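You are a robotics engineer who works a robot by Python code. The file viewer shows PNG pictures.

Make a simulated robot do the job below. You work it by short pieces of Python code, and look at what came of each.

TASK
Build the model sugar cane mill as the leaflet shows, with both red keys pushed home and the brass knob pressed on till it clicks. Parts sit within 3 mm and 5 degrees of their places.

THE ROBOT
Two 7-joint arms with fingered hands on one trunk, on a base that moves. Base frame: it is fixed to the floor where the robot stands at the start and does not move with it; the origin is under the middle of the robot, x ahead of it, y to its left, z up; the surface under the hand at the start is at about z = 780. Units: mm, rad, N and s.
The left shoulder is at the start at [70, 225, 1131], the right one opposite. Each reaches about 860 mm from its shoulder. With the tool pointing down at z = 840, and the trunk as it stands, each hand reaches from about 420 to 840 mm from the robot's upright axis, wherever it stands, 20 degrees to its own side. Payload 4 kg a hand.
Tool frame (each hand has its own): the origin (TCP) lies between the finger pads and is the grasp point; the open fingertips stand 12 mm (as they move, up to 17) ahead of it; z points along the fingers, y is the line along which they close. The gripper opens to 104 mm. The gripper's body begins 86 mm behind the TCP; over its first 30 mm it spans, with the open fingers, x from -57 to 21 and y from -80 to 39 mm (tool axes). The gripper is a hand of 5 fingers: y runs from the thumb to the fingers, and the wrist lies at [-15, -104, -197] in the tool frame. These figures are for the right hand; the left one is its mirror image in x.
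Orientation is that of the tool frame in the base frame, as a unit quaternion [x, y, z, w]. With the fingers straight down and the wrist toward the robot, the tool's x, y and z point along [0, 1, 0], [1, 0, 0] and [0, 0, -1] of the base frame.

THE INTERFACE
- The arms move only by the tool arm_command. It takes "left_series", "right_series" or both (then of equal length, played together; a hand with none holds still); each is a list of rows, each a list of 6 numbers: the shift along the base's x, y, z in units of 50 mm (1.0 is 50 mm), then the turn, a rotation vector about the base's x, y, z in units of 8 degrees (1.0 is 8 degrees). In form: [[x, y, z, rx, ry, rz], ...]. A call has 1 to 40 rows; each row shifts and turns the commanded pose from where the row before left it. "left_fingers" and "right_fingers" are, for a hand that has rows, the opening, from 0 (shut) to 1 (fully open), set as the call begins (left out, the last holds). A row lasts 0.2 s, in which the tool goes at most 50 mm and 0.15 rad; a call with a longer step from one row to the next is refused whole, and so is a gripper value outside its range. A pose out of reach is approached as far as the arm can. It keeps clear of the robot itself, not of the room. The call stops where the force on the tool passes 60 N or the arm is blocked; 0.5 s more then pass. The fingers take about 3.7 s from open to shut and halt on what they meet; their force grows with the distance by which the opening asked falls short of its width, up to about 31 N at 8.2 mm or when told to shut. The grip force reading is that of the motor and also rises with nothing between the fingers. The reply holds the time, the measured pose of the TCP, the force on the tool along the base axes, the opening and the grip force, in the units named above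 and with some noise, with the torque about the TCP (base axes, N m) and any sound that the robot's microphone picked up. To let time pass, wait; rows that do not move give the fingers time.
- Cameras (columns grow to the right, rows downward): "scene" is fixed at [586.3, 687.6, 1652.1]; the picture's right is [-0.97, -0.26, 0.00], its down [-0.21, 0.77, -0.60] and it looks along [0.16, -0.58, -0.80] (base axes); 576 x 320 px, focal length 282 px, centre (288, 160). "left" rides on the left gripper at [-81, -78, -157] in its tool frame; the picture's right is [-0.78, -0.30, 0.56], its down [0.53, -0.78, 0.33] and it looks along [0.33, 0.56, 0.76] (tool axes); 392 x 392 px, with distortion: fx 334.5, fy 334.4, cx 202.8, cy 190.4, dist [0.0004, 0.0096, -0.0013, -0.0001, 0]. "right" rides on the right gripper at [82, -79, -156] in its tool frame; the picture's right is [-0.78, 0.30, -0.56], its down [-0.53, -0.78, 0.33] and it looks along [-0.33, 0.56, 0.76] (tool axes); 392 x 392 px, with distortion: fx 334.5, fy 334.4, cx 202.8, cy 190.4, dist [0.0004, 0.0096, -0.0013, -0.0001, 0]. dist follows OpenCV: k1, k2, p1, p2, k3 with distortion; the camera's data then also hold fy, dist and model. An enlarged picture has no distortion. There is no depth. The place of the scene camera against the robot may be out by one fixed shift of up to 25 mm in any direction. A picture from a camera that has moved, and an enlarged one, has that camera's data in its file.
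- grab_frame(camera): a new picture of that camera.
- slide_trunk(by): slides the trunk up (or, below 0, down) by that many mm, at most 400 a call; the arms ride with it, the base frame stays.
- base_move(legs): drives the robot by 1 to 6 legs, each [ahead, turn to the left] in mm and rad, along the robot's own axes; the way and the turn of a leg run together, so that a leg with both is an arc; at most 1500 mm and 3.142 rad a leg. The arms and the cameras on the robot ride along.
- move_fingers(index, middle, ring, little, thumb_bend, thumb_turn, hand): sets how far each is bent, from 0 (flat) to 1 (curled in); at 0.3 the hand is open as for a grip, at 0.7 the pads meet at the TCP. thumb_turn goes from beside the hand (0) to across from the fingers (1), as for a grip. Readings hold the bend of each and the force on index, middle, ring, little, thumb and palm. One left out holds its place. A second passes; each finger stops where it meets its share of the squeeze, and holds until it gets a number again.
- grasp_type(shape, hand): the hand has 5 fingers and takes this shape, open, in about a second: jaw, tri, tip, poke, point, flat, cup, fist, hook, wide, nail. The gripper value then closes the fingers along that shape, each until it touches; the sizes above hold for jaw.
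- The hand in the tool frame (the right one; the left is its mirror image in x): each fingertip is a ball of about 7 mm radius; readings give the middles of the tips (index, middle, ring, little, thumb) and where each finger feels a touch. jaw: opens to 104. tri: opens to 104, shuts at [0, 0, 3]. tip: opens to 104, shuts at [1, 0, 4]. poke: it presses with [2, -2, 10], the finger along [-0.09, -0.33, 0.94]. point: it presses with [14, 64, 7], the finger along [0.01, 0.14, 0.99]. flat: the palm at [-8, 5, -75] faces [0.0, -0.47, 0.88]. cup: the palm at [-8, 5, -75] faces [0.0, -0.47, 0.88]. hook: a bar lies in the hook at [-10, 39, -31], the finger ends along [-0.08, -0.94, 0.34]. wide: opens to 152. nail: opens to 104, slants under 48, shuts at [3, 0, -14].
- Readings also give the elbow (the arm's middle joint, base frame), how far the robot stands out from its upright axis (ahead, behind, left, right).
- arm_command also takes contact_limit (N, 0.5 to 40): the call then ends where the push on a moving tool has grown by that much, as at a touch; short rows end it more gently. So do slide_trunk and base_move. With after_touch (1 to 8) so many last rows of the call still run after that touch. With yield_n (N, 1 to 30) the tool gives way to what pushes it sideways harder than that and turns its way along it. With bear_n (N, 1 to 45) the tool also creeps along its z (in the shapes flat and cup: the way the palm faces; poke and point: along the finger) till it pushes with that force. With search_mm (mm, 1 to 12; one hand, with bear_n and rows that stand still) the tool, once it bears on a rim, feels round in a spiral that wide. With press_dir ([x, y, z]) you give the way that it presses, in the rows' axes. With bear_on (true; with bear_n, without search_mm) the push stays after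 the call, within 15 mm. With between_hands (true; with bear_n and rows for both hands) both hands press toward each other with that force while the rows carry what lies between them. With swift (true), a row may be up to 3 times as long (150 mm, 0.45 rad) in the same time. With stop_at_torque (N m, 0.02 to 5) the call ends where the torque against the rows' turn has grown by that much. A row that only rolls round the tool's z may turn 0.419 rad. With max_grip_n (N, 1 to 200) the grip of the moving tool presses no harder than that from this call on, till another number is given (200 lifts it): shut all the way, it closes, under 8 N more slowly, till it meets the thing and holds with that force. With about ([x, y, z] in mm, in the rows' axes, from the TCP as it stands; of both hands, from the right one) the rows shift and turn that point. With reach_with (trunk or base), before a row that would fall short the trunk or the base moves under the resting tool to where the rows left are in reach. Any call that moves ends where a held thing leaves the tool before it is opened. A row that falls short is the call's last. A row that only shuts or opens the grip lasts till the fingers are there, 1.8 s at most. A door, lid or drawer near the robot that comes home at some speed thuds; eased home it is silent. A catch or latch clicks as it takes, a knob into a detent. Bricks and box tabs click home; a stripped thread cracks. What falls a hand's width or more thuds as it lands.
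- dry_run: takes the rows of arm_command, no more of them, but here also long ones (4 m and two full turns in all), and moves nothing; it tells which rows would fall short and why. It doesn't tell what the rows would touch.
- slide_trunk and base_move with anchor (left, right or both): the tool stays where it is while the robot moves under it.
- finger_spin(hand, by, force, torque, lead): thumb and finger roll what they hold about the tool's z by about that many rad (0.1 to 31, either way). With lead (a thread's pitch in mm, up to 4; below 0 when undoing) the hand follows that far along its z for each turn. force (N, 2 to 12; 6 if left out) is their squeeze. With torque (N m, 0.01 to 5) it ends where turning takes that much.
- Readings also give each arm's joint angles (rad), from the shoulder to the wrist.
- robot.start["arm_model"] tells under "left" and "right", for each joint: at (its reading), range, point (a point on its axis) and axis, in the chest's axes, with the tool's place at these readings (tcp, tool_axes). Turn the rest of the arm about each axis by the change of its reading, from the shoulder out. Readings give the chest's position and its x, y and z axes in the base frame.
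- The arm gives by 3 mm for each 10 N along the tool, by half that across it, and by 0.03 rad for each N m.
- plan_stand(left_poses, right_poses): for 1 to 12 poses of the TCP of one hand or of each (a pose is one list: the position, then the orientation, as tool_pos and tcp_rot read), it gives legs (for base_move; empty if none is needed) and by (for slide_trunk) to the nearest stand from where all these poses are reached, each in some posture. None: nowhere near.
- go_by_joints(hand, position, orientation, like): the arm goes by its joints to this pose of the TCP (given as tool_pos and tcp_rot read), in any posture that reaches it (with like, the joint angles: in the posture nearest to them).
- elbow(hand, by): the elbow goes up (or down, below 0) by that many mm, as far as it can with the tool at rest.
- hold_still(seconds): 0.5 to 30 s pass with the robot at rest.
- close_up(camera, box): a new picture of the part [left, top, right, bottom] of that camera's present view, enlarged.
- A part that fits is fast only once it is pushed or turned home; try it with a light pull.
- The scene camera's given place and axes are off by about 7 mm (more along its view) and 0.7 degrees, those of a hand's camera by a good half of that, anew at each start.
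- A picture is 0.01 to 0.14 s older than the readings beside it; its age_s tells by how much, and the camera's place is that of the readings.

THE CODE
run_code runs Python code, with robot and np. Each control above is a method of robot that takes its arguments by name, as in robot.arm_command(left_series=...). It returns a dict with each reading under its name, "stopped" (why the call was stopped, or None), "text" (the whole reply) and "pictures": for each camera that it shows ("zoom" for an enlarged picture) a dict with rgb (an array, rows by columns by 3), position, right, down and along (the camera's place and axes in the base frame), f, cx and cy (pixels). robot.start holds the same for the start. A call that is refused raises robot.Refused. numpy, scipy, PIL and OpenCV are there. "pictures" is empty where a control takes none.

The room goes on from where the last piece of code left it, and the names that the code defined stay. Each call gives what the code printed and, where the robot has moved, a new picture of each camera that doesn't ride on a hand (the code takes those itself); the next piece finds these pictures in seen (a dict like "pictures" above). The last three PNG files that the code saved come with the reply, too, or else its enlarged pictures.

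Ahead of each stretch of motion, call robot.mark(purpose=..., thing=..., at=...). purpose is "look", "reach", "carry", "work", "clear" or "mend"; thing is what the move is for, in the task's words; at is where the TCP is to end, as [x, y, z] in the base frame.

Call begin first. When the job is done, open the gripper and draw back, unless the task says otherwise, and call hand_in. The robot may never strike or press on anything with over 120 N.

Request:
begin()

```text
The code runs in /workdir/runs/start0.
clock: 0.0
left_tool_pos: [458.9, 179.1, 1070.9]
left_tcp_rot: [0.707, 0.707, 0.0, 0.0]
left_contact_force: [-0.4, 1.0, 0.0]
left_torque: [0.04, -0.02, 0.01]
left_grip_width: 103.7
left_grasp_force: 0.1
left_shape: jaw
left_bend: [0.3, 0.3, 0.3, 0.3, 0.3, 0.97]
left_finger forces: [0.1, 0.1, 0.0, 0.0, 0.0, 0.0]
left_fingertips: [[-5.7, 58.4, 3.2], [10.9, 59.2, 3.9], [27.6, 59.5, 0.0], [42.9, 57.3, -19.0], [-0.6, -59.6, 2.7]]
left_joint angles: [1.325, 0.754, -0.75, 2.232, 1.127, -2.011, 1.115]
left_elbow: [316.9, 441.8, 1084.0]
right_tool_pos: [503.5, -263.5, 1073.9]
right_tcp_rot: [0.707, 0.707, 0.0, -0.001]
right_contact_force: [0.6, 0.4, 0.5]
right_torque: [0.0, 0.0, -0.02]
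right_grip_width: 103.9
right_grasp_force: 0.1
right_shape: jaw
right_bend: [0.3, 0.3, 0.3, 0.3, 0.3, 0.97]
right_finger forces: [0.0, 0.0, 0.1, 0.0, 0.1, 0.0]
right_fingertips: [[6.2, 57.8, 3.0], [-11.4, 58.3, 4.1], [-28.3, 58.9, -0.4], [-43.1, 57.5, -18.7], [-0.3, -58.9, 2.6]]
right_joint angles: [1.1, 0.789, -0.424, 2.072, 1.0, -2.009, 0.717]
right_elbow: [290.1, -451.8, 1037.9]
trunk travel left (down, up): [-626.0, 314.0]
robot x, y, heading: [2.0, 1.5, -0.002]
stands out: [579.0, 270.0, 519.0, 534.0]
chest position: [0.7, -0.1, 1130.8]
chest axes: [[1.0, 0.0, -0.0002], [0.0, 1.0, 0.0], [0.0002, 0.0, 1.0]]
at 0 s; pictures: scene
```

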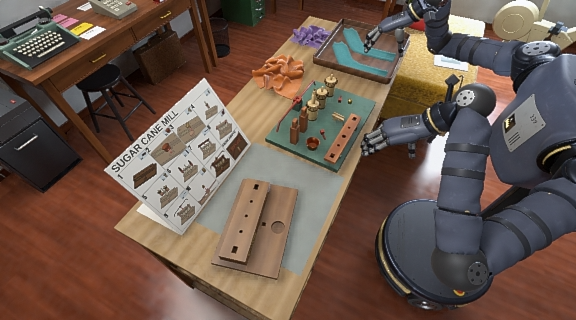

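```python
from PIL import Image
def save(p,name):
    Image.fromarray(np.asarray(p['rgb']).astype('uint8')).save(name)
r=robot.close_up(camera='scene',box=[100,70,260,240])
print(r['text'])
z=r['pictures']['zoom']; print({k:(v if k!='rgb' else v.shape) for k,v in z.items()})
save(z,'a.png')
r=robot.close_up(camera='scene',box=[260,65,380,185]); save(r['pictures']['zoom'],'b.png')
r=robot.close_up(camera='scene',box=[200,165,320,285]); save(r['pictures']['zoom'],'c.png')
print(robot.start.keys())
print(robot.start['arm_model'])
```

```text
1.88 times; it has an f, cx and cy of its own
{'position': array([ 586.3,  687.6, 1652.1]), 'right': array([-0.9653, -0.2611,  0.    ]), 'down': array([-0.2086,  0.7713, -0.6013]), 'along': array([ 0.157 , -0.5805, -0.799 ]), 'f': 529.8, 'cx': 491.3, 'cy': 169.4, 'age_s': 0.076, 'rgb': (320, 576, 3)}
dict_keys(['stopped', 'text', 'clock', 'left_tool_pos', 'left_tcp_rot', 'left_contact_force', 'left_torque', 'left_grip_width', 'left_grasp_force', 'left_shape', 'left_bend', 'left_finger forces', 'left_fingertips', 'left_joint angles', 'left_elbow', 'right_tool_pos', 'right_tcp_rot', 'right_contact_force', 'right_torque', 'right_grip_width', 'right_grasp_force', 'right_shape', 'right_bend', 'right_finger forces', 'right_fingertips', 'right_joint angles', 'right_elbow', 'trunk travel left (down, up)', 'robot x, y, heading', 'stands out', 'chest position', 'chest axes', 'pictures', 'arm_model'])
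{'left': {'at': [1.32453, 0.75363, -0.74997, 2.23297, 1.12766, -2.0101, 1.11509], 'range': [[-1.15192, 2.96706], [-0.40143, 2.56563], [-2.56563, 2.56563], [0.03491, 2.51327], [-2.86234, 2.86234], [-2.00713, 2.00713], [-3.00197, 3.00197]], 'point': [[69.8, 155.0, 0.1], [69.8, 225.0, 0.1], [139.8, 292.8, -17.5], [315.8, 440.9, -46.6], [340.9, 365.0, 15.4], [354.1, 193.7, 137.5], [387.2, 193.7, 93.6]], 'axis': [[0.0, -1.0, 0.0], [0.2435, 0.0, 0.9699], [-0.7072, -0.6843, 0.1776], [0.3197, -0.5336, -0.783], [-0.0625, 0.8127, -0.5793], [-0.717, -0.4403, -0.5403], [-0.6017, -0.0002, 0.7987]], 'slides': [False, False, False, False, False, False, False], 'tcp': [458.5, 178.7, -59.7], 'tool_axes': [[-0.0003, 1.0, 0.0001], [1.0, 0.0003, -0.0001], [-0.0001, 0.0001, -1.0]]}, 'right': {'at': [1.09991, 0.78871, -0.42481, 2.07188, 0.99955, -2.0094, 0.71803], 'range': [[-1.15192, 2.96706], [-0.40143, 2.56563], [-2.56563, 2.56563], [0.03491, 2.51327], [-2.86234, 2.86234], [-2.00713, 2.00713], [-3.00197, 3.00197]], 'point': [[69.8, -155.0, 0.1], [69.8, -225.0, 0.1], [132.0, -295.2, -31.6], [290.5, -453.3, -91.8], [336.7, -403.9, -16.5], [397.7, -278.3, 141.5], [430.8, -278.3, 97.5]], 'axis': [[0.0, -1.0, 0.0], [-0.4535, 0.0, -0.8913], [0.6281, -0.7095, -0.3196], [-0.3892, -0.6421, 0.6605], [0.2892, 0.5956, 0.7494], [0.5253, -0.7532, 0.3959], [0.6017, -0.0002, -0.7987]], 'slides': [False, False, False, False, False, False, False], 'tcp': [502.1, -263.4, -55.8], 'tool_axes': [[0.0002, 1.0, 0.0], [1.0, -0.0002, -0.0001], [-0.0001, 0.0, -1.0]]}}
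at 0 s; pictures: a.png, b.png, c.png
```

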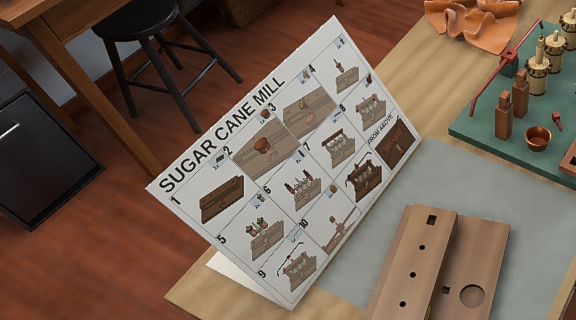

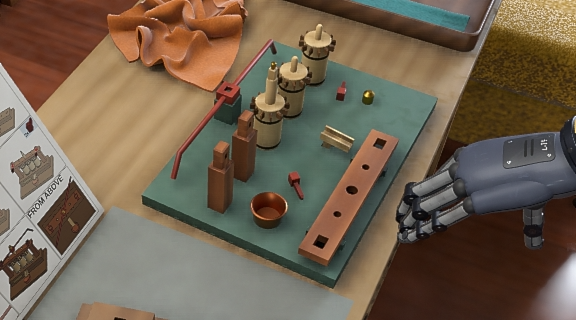

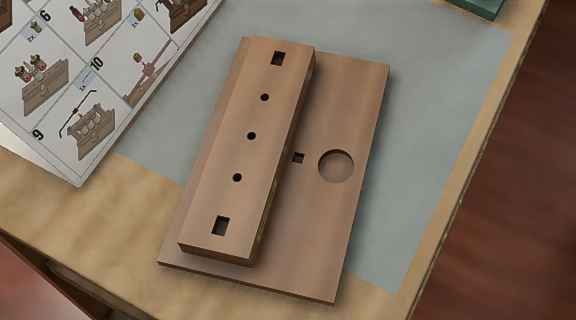

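```python
import cv2
def zoom(cam,box):
    return robot.close_up(camera=cam,box=list(map(float,box)))['pictures']['zoom']
S=robot.start['pictures']['scene']
print({k:(v if k!='rgb' else v.shape) for k,v in S.items()})
def mosaic(x0,y0,x1,y1,k=6,n=1):
    # scene mosaic at k times
    W=int((x1-x0)*k);H=int((y1-y0)*k)
    acc=np.zeros((H,W,3));w=np.zeros((H,W,1))
    bw=576/k;bh=320/k
    nx=int(np.ceil((x1-x0)/bw));ny=int(np.ceil((y1-y0)/bh))
    xs=np.linspace(x0,max(x0,x1-bw),nx);ys=np.linspace(y0,max(y0,y1-bh),ny)
    F=282*k;CX=(288-x0)*k;CY=(160-y0)*k
    for x in xs:
        for y in ys:
          for i in range(n):
            z=zoom('scene',[x,y,x+bw,y+bh])
            s=F/z['f']
            M=np.array([[s,0,CX-s*z['cx']],[0,s,CY-s*z['cy']]])
            im=cv2.warpAffine(np.asarray(z['rgb']).astype('float32'),M,(W,H),flags=cv2.INTER_LINEAR)
            m=cv2.warpAffine(np.ones(z['rgb'].shape[:2],'float32'),M,(W,H),flags=cv2.INTER_LINEAR)
            acc+=im;w+=m[...,None]
    out=dict(z);out.update(rgb=(acc/np.maximum(w,1e-6)).clip(0,255).astype('uint8'),f=F,cx=CX,cy=CY)
    return out
L=mosaic(100,72,256,240,6,2)
save(L,'a.png')
print(L['rgb'].shape)
```

```text
{'position': array([ 586.3,  687.6, 1652.1]), 'right': array([-0.9653, -0.2611,  0.    ]), 'down': array([-0.2086,  0.7713, -0.6013]), 'along': array([ 0.157 , -0.5805, -0.799 ]), 'f': 281.5, 'cx': 288.0, 'cy': 160.0, 'age_s': 0.076, 'rgb': (320, 576, 3)}
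(1008, 936, 3)
at 0 s; pictures: a.png
```

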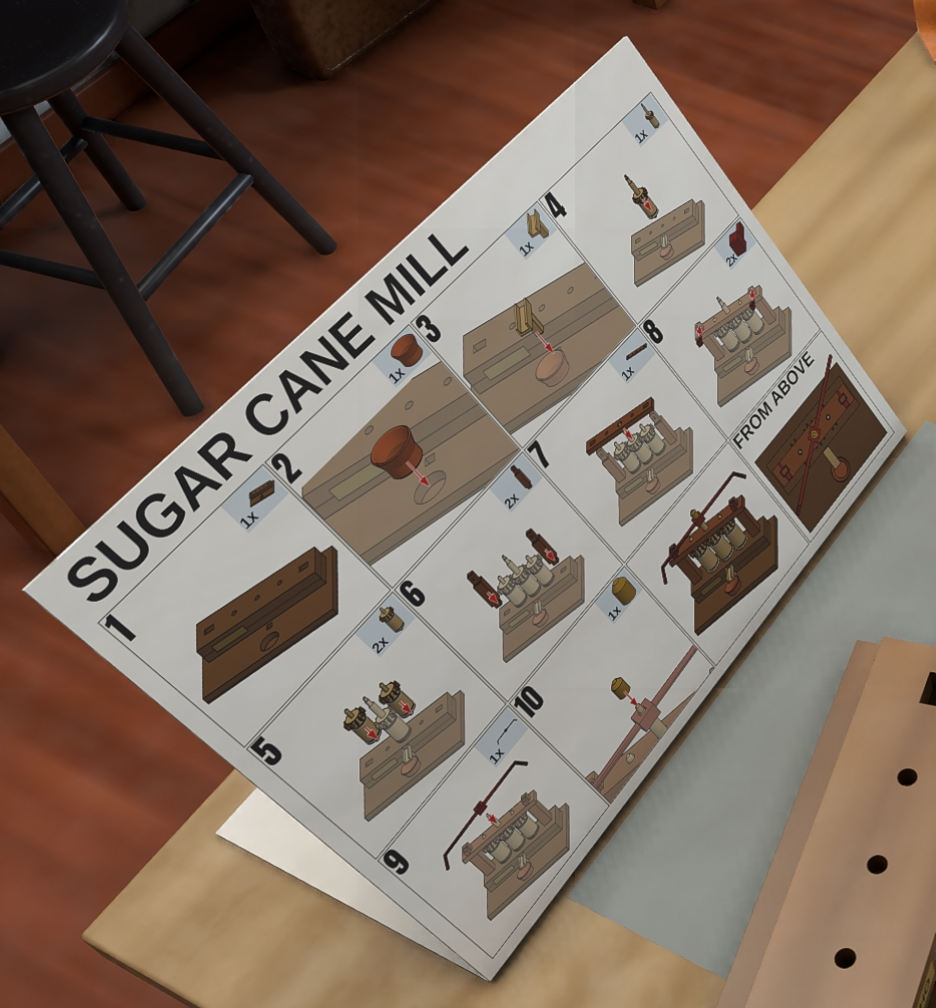

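```python
L=mosaic(100,72,256,240,9,2)
src=np.float32([[23,588],[626,36],[907,434],[491,980]])*1.5
Wd,Hd=2000,1500
Hm=cv2.getPerspectiveTransform(src,np.float32([[0,0],[Wd,0],[Wd,Hd],[0,Hd]]))
leaf=cv2.warpPerspective(L['rgb'],Hm,(Wd,Hd),flags=cv2.INTER_CUBIC)
Image.fromarray(leaf).save('a.png')
l=robot.grab_frame(camera='left')['pictures']['left']; rr=robot.grab_frame(camera='right')['pictures']['right']
print({k:(v if k!='rgb' else v.shape) for k,v in l.items()})
Image.fromarray(np.hstack([l['rgb'],rr['rgb']])).resize((1568,784)).save('b.png')
T=mosaic(260,65,380,180,9,2);save(T,'c.png')
```

```text
{'position': array([ 379.6,   98.1, 1226.9]), 'right': array([-0.2966, -0.7758, -0.557 ]), 'down': array([-0.7764,  0.5355, -0.3324]), 'along': array([ 0.5562,  0.3339, -0.7611]), 'f': 334.5, 'cx': 202.8, 'cy': 190.4, 'fy': 334.4, 'dist': array([ 0.0004,  0.0096, -0.0013, -0.0001,  0.    ]), 'model': 'radial', 'age_s': 0.086, 'rgb': (392, 392, 3)}
at 0 s; pictures: a.png, b.png, c.png
```

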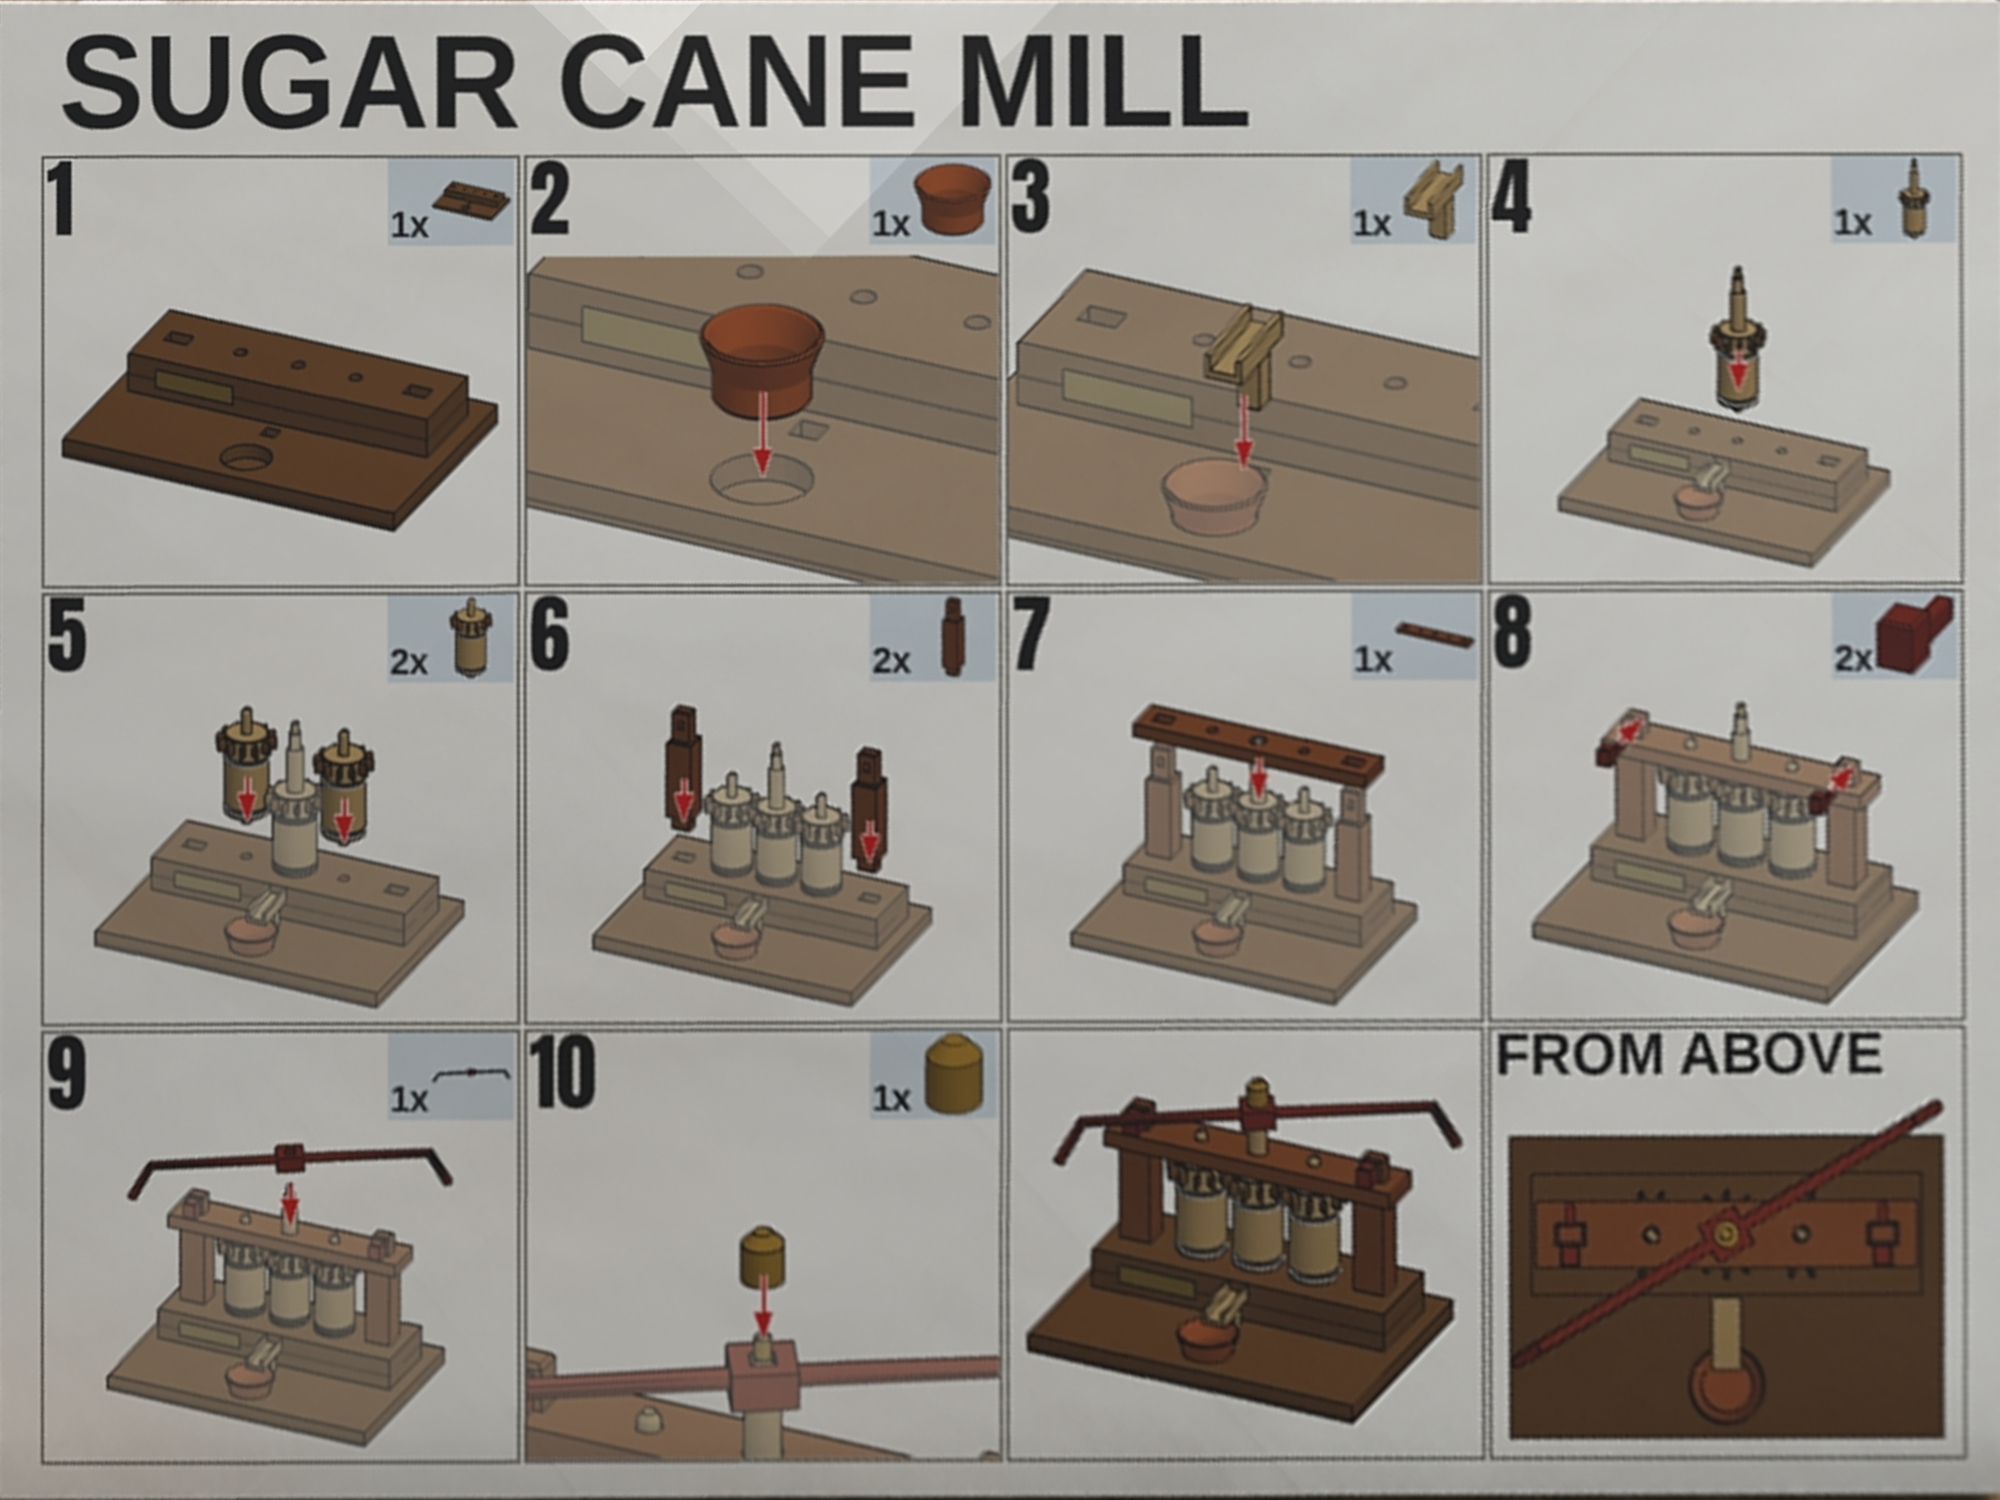

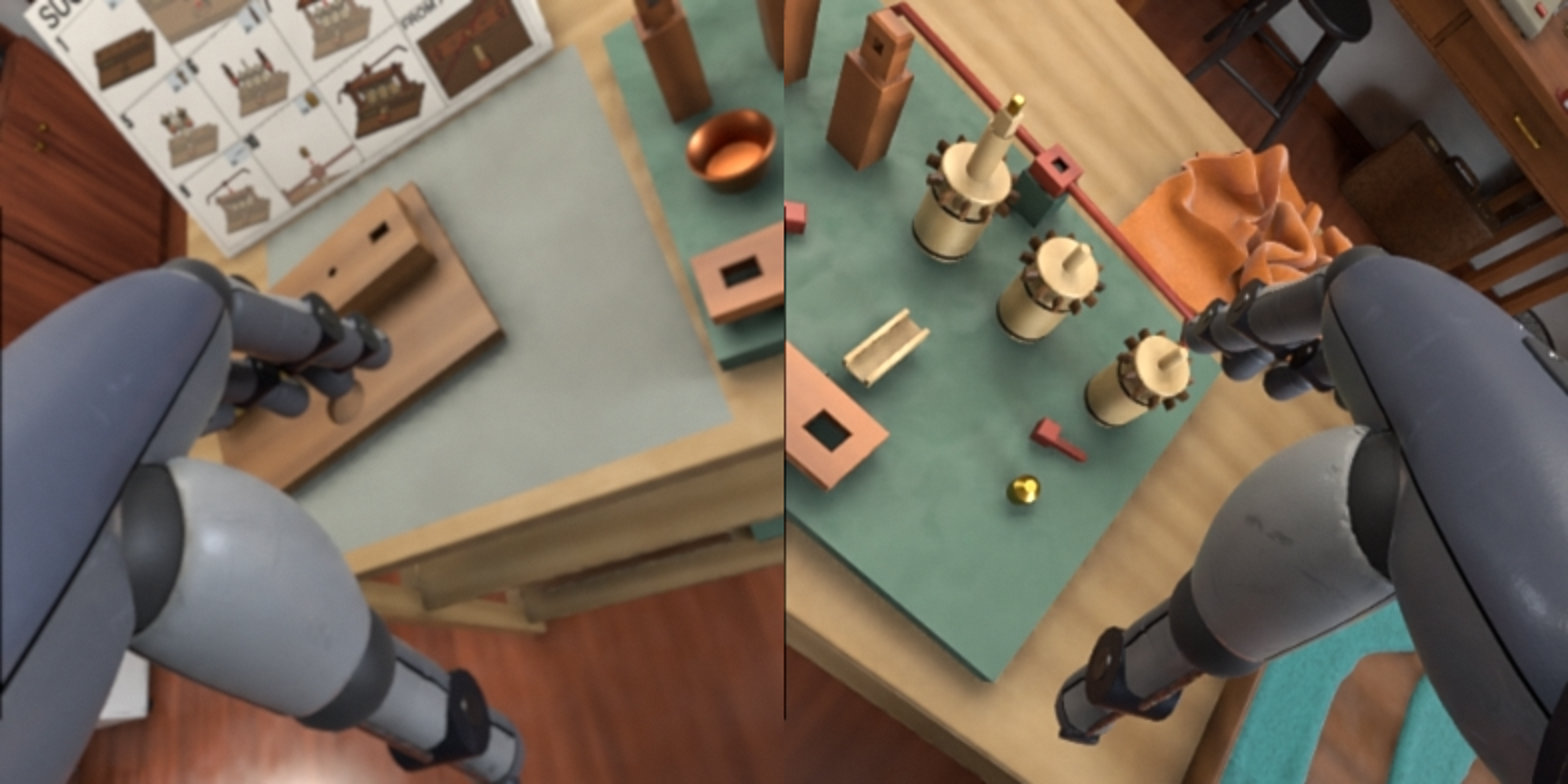

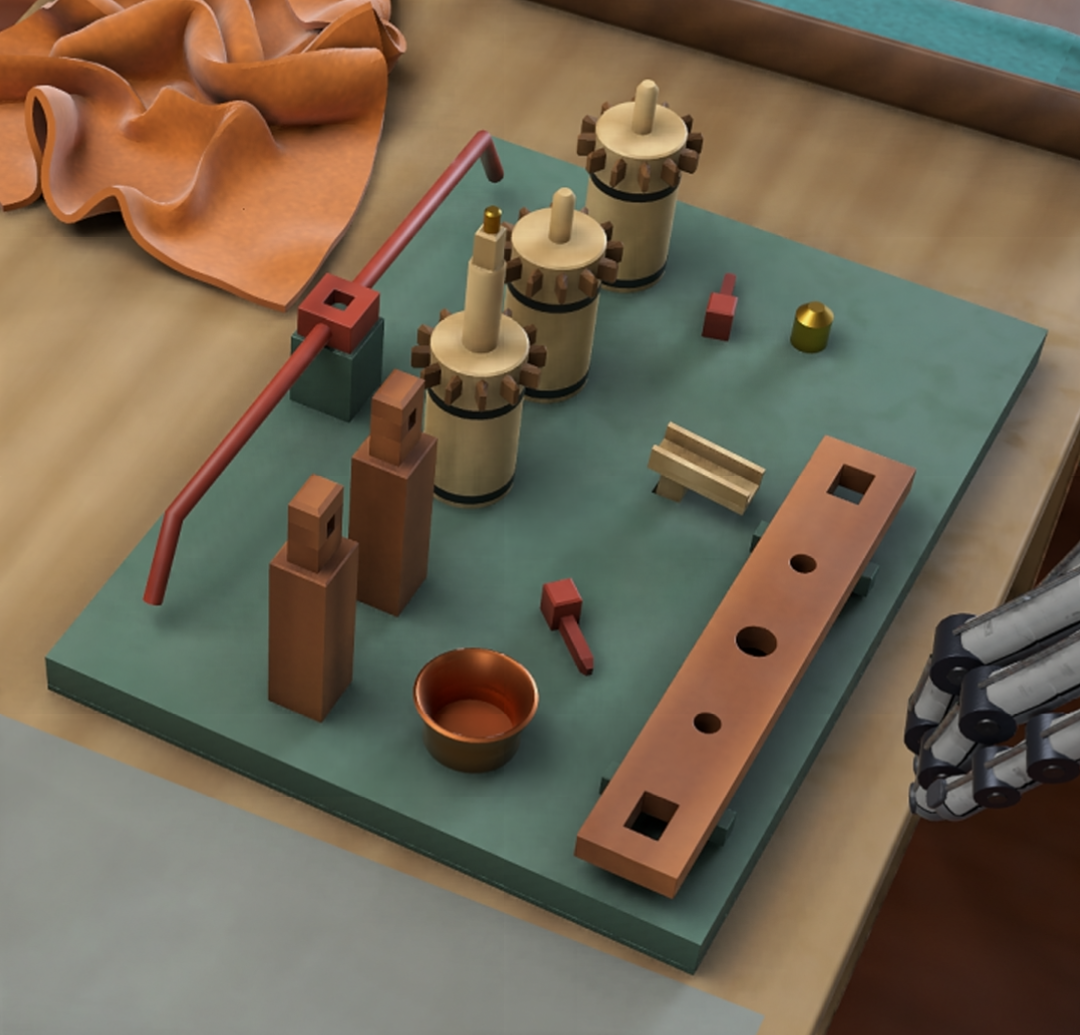

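```python
CAM={'scene':(576,320,281.5,288.,160.),'left':(392,392,334.5,202.8,190.4),'right':(392,392,334.5,202.8,190.4)}
def mos(cam,x0,y0,x1,y1,k=6,n=1,kz=None):
    w0,h0,f0,cx0,cy0=CAM[cam]
    kz=kz or min(k,6)
    W=int((x1-x0)*k);H=int((y1-y0)*k)
    acc=np.zeros((H,W,3),'float32');w=np.zeros((H,W,1),'float32')
    bw=w0/kz;bh=h0/kz
    nx=int(np.ceil((x1-x0)/(bw-2)-0.03));ny=int(np.ceil((y1-y0)/(bh-2)-0.04))
    nx=max(nx,1);ny=max(ny,1)
    xs=np.linspace(x0,x1-bw,nx) if nx>1 else [(x0+x1-bw)/2]
    ys=np.linspace(y0,y1-bh,ny) if ny>1 else [(y0+y1-bh)/2]
    F=f0*k;CX=(cx0-x0)*k;CY=(cy0-y0)*k
    Z=[]
    for x in xs:
        for y in ys:
          x=min(max(x,0),w0-bw);y=min(max(y,0),h0-bh)
          for i in range(n):
            z=zoom(cam,[x,y,x+bw,y+bh]);Z.append(z)
            s=F/z['f']
            # pixel centres at +0.5
            M=np.array([[s,0,CX-0.5-s*(z['cx']-0.5)],[0,s,CY-0.5-s*(z['cy']-0.5)]])
            acc+=cv2.warpAffine(np.asarray(z['rgb']).astype('float32'),M,(W,H),flags=cv2.INTER_LINEAR)
            w+=cv2.warpAffine(np.ones(z['rgb'].shape[:2],'float32'),M,(W,H),flags=cv2.INTER_LINEAR)[...,None]
    out={kk:np.mean([np.asarray(z[kk],float) for z in Z],0) for kk in('position','right','down','along')}
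    out.update(rgb=(acc/np.maximum(w,1e-6)).clip(0,255).astype('uint8'),f=F,cx=CX,cy=CY,cam=cam)
    return out
R0=mos('right',0,0,260,350,5);save(R0,'a.png')
L0=mos('left',110,0,392,290,5);save(L0,'b.png')
B0=mos('scene',200,135,350,290,9);save(B0,'c.png')
T0=mos('scene',260,65,380,180,12,2)
z=zoom('right',[0,0,65,65]);print(z['rgb'].shape,z['f'],z['cx'],z['cy'])
```

```text
(392, 392, 3) 2023.1 1222.0 1146.1
at 0 s; pictures: a.png, b.png, c.png
```

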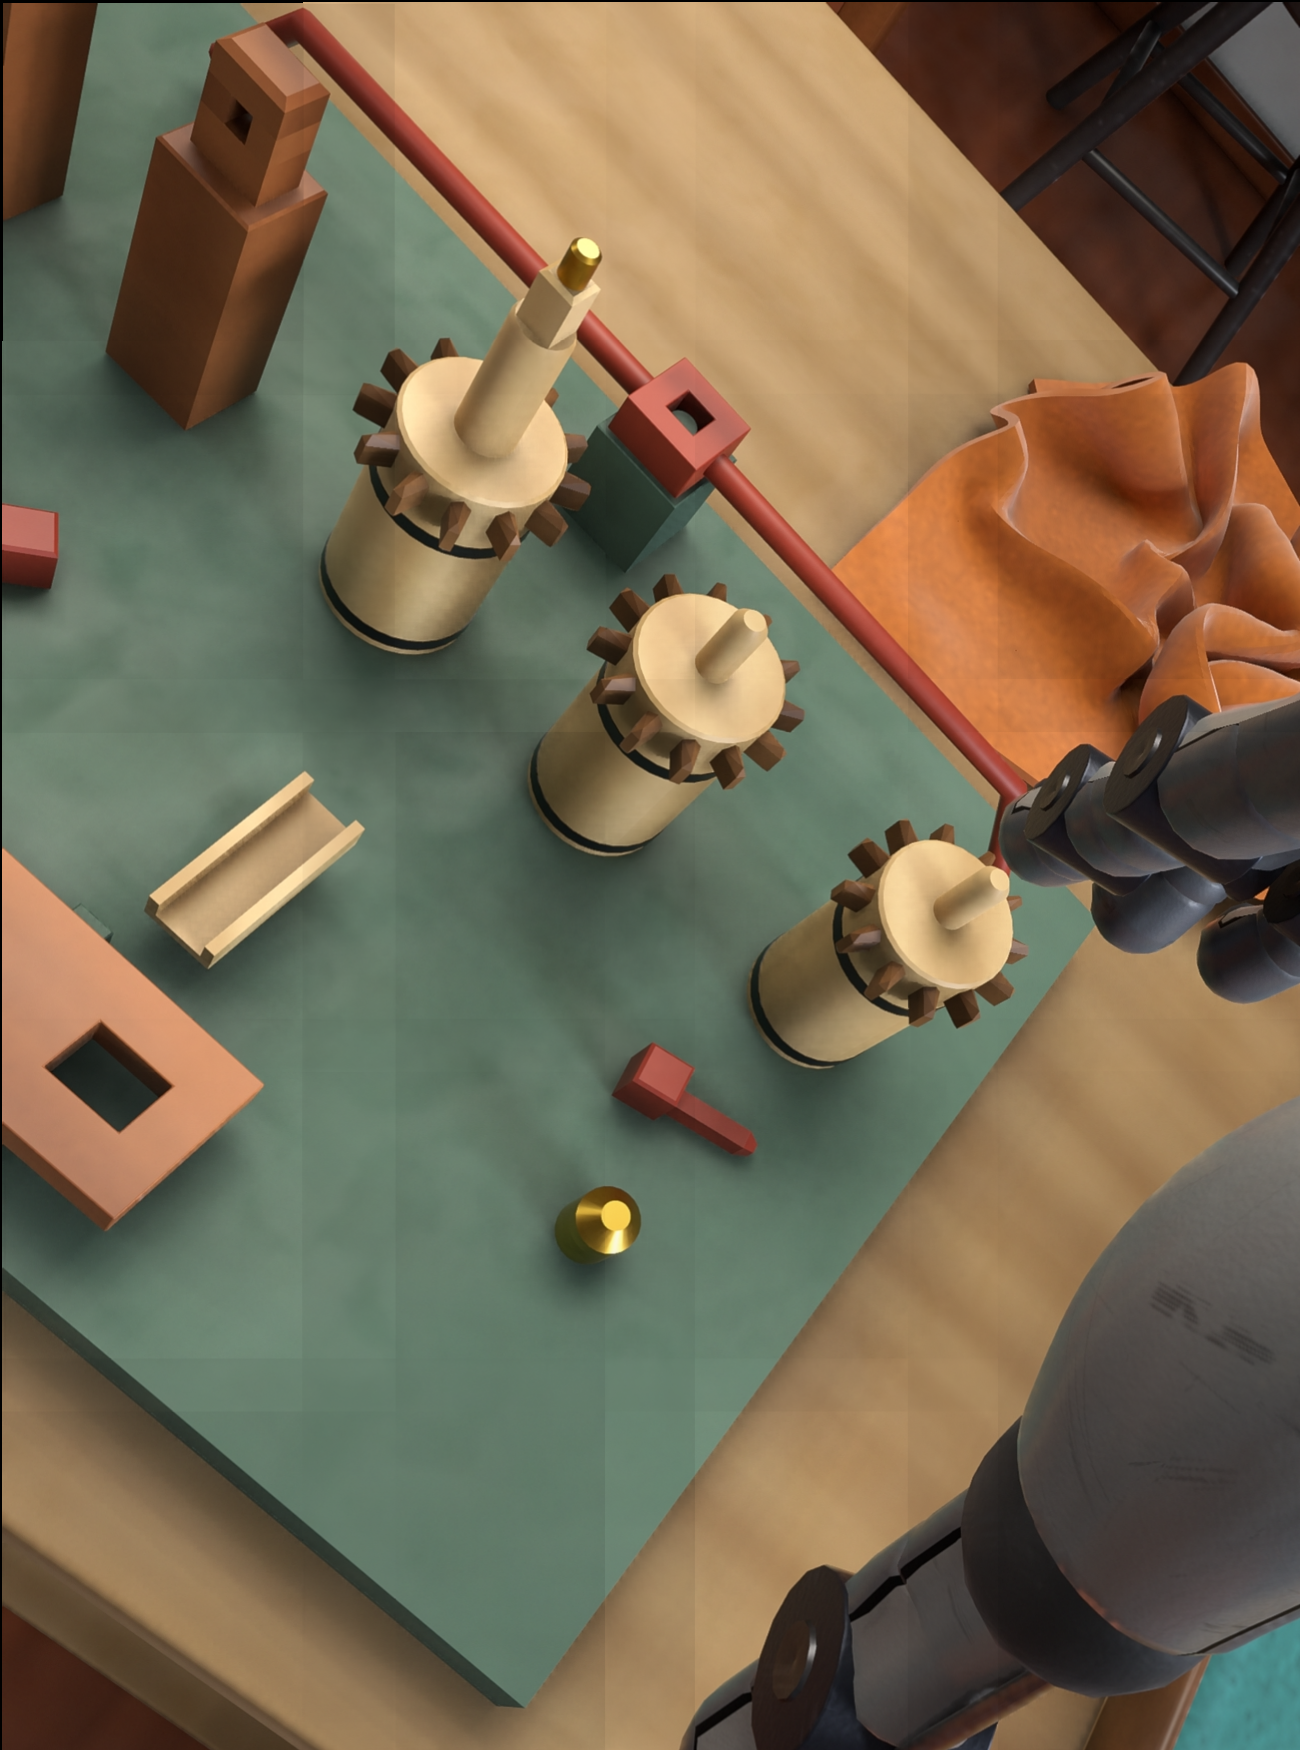

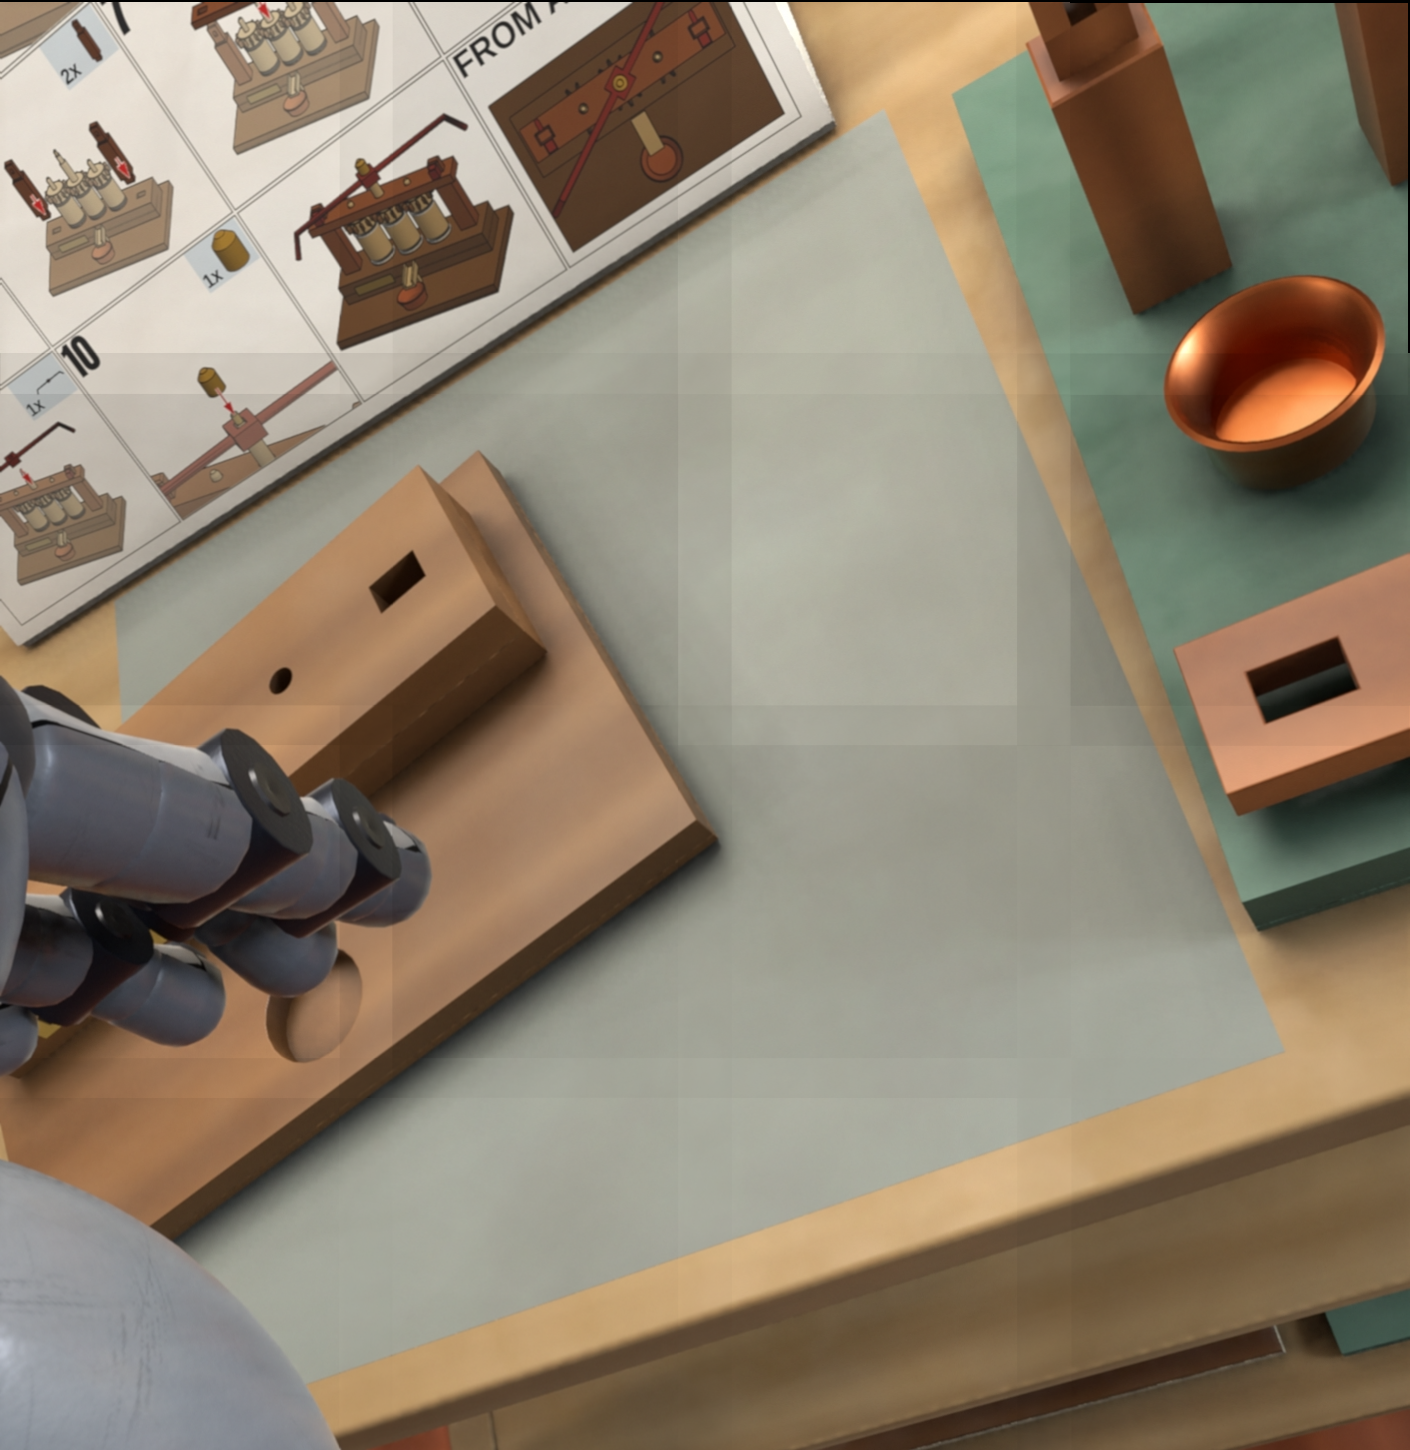

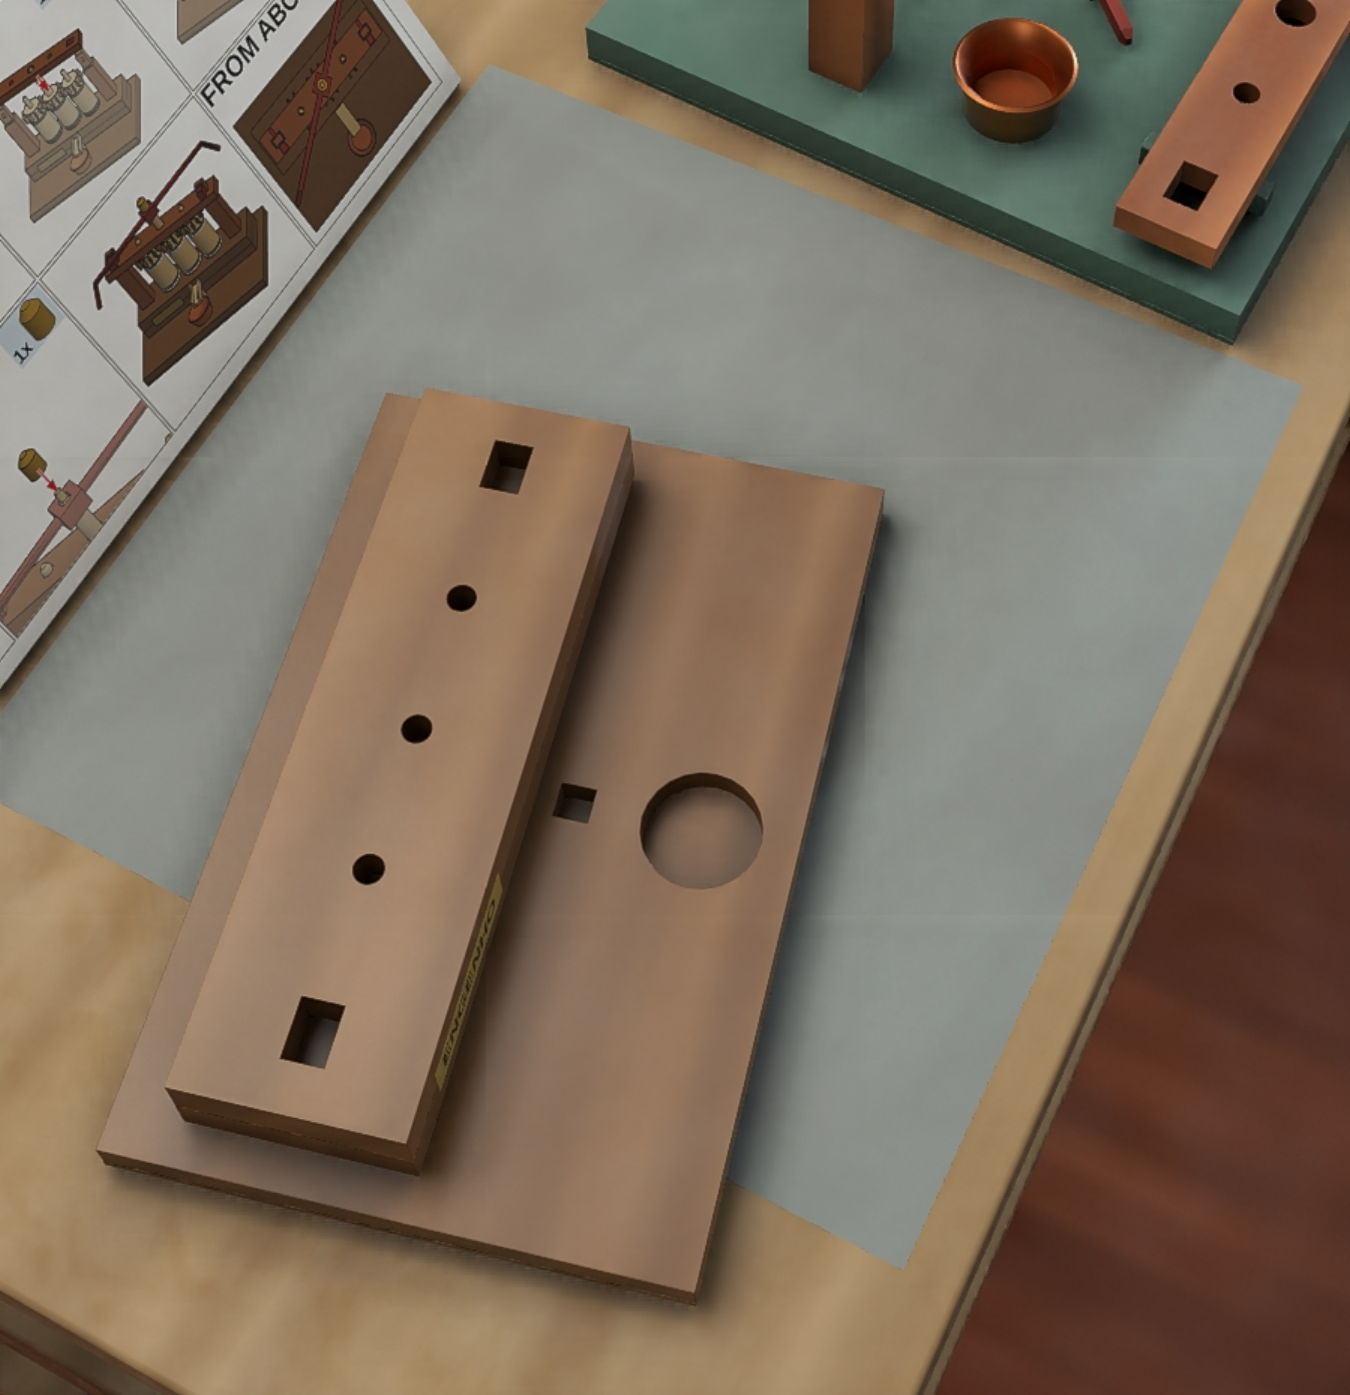

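```python
save(T0,'a.png')
LL=mos('left',20,0,280,130,6)
save(LL,'b.png')
Image.fromarray(leaf[150:1030,1000:1980]).resize((1568,1408),Image.BICUBIC).save('c.png')
```

```text
at 0 s; pictures: a.png, b.png, c.png
```

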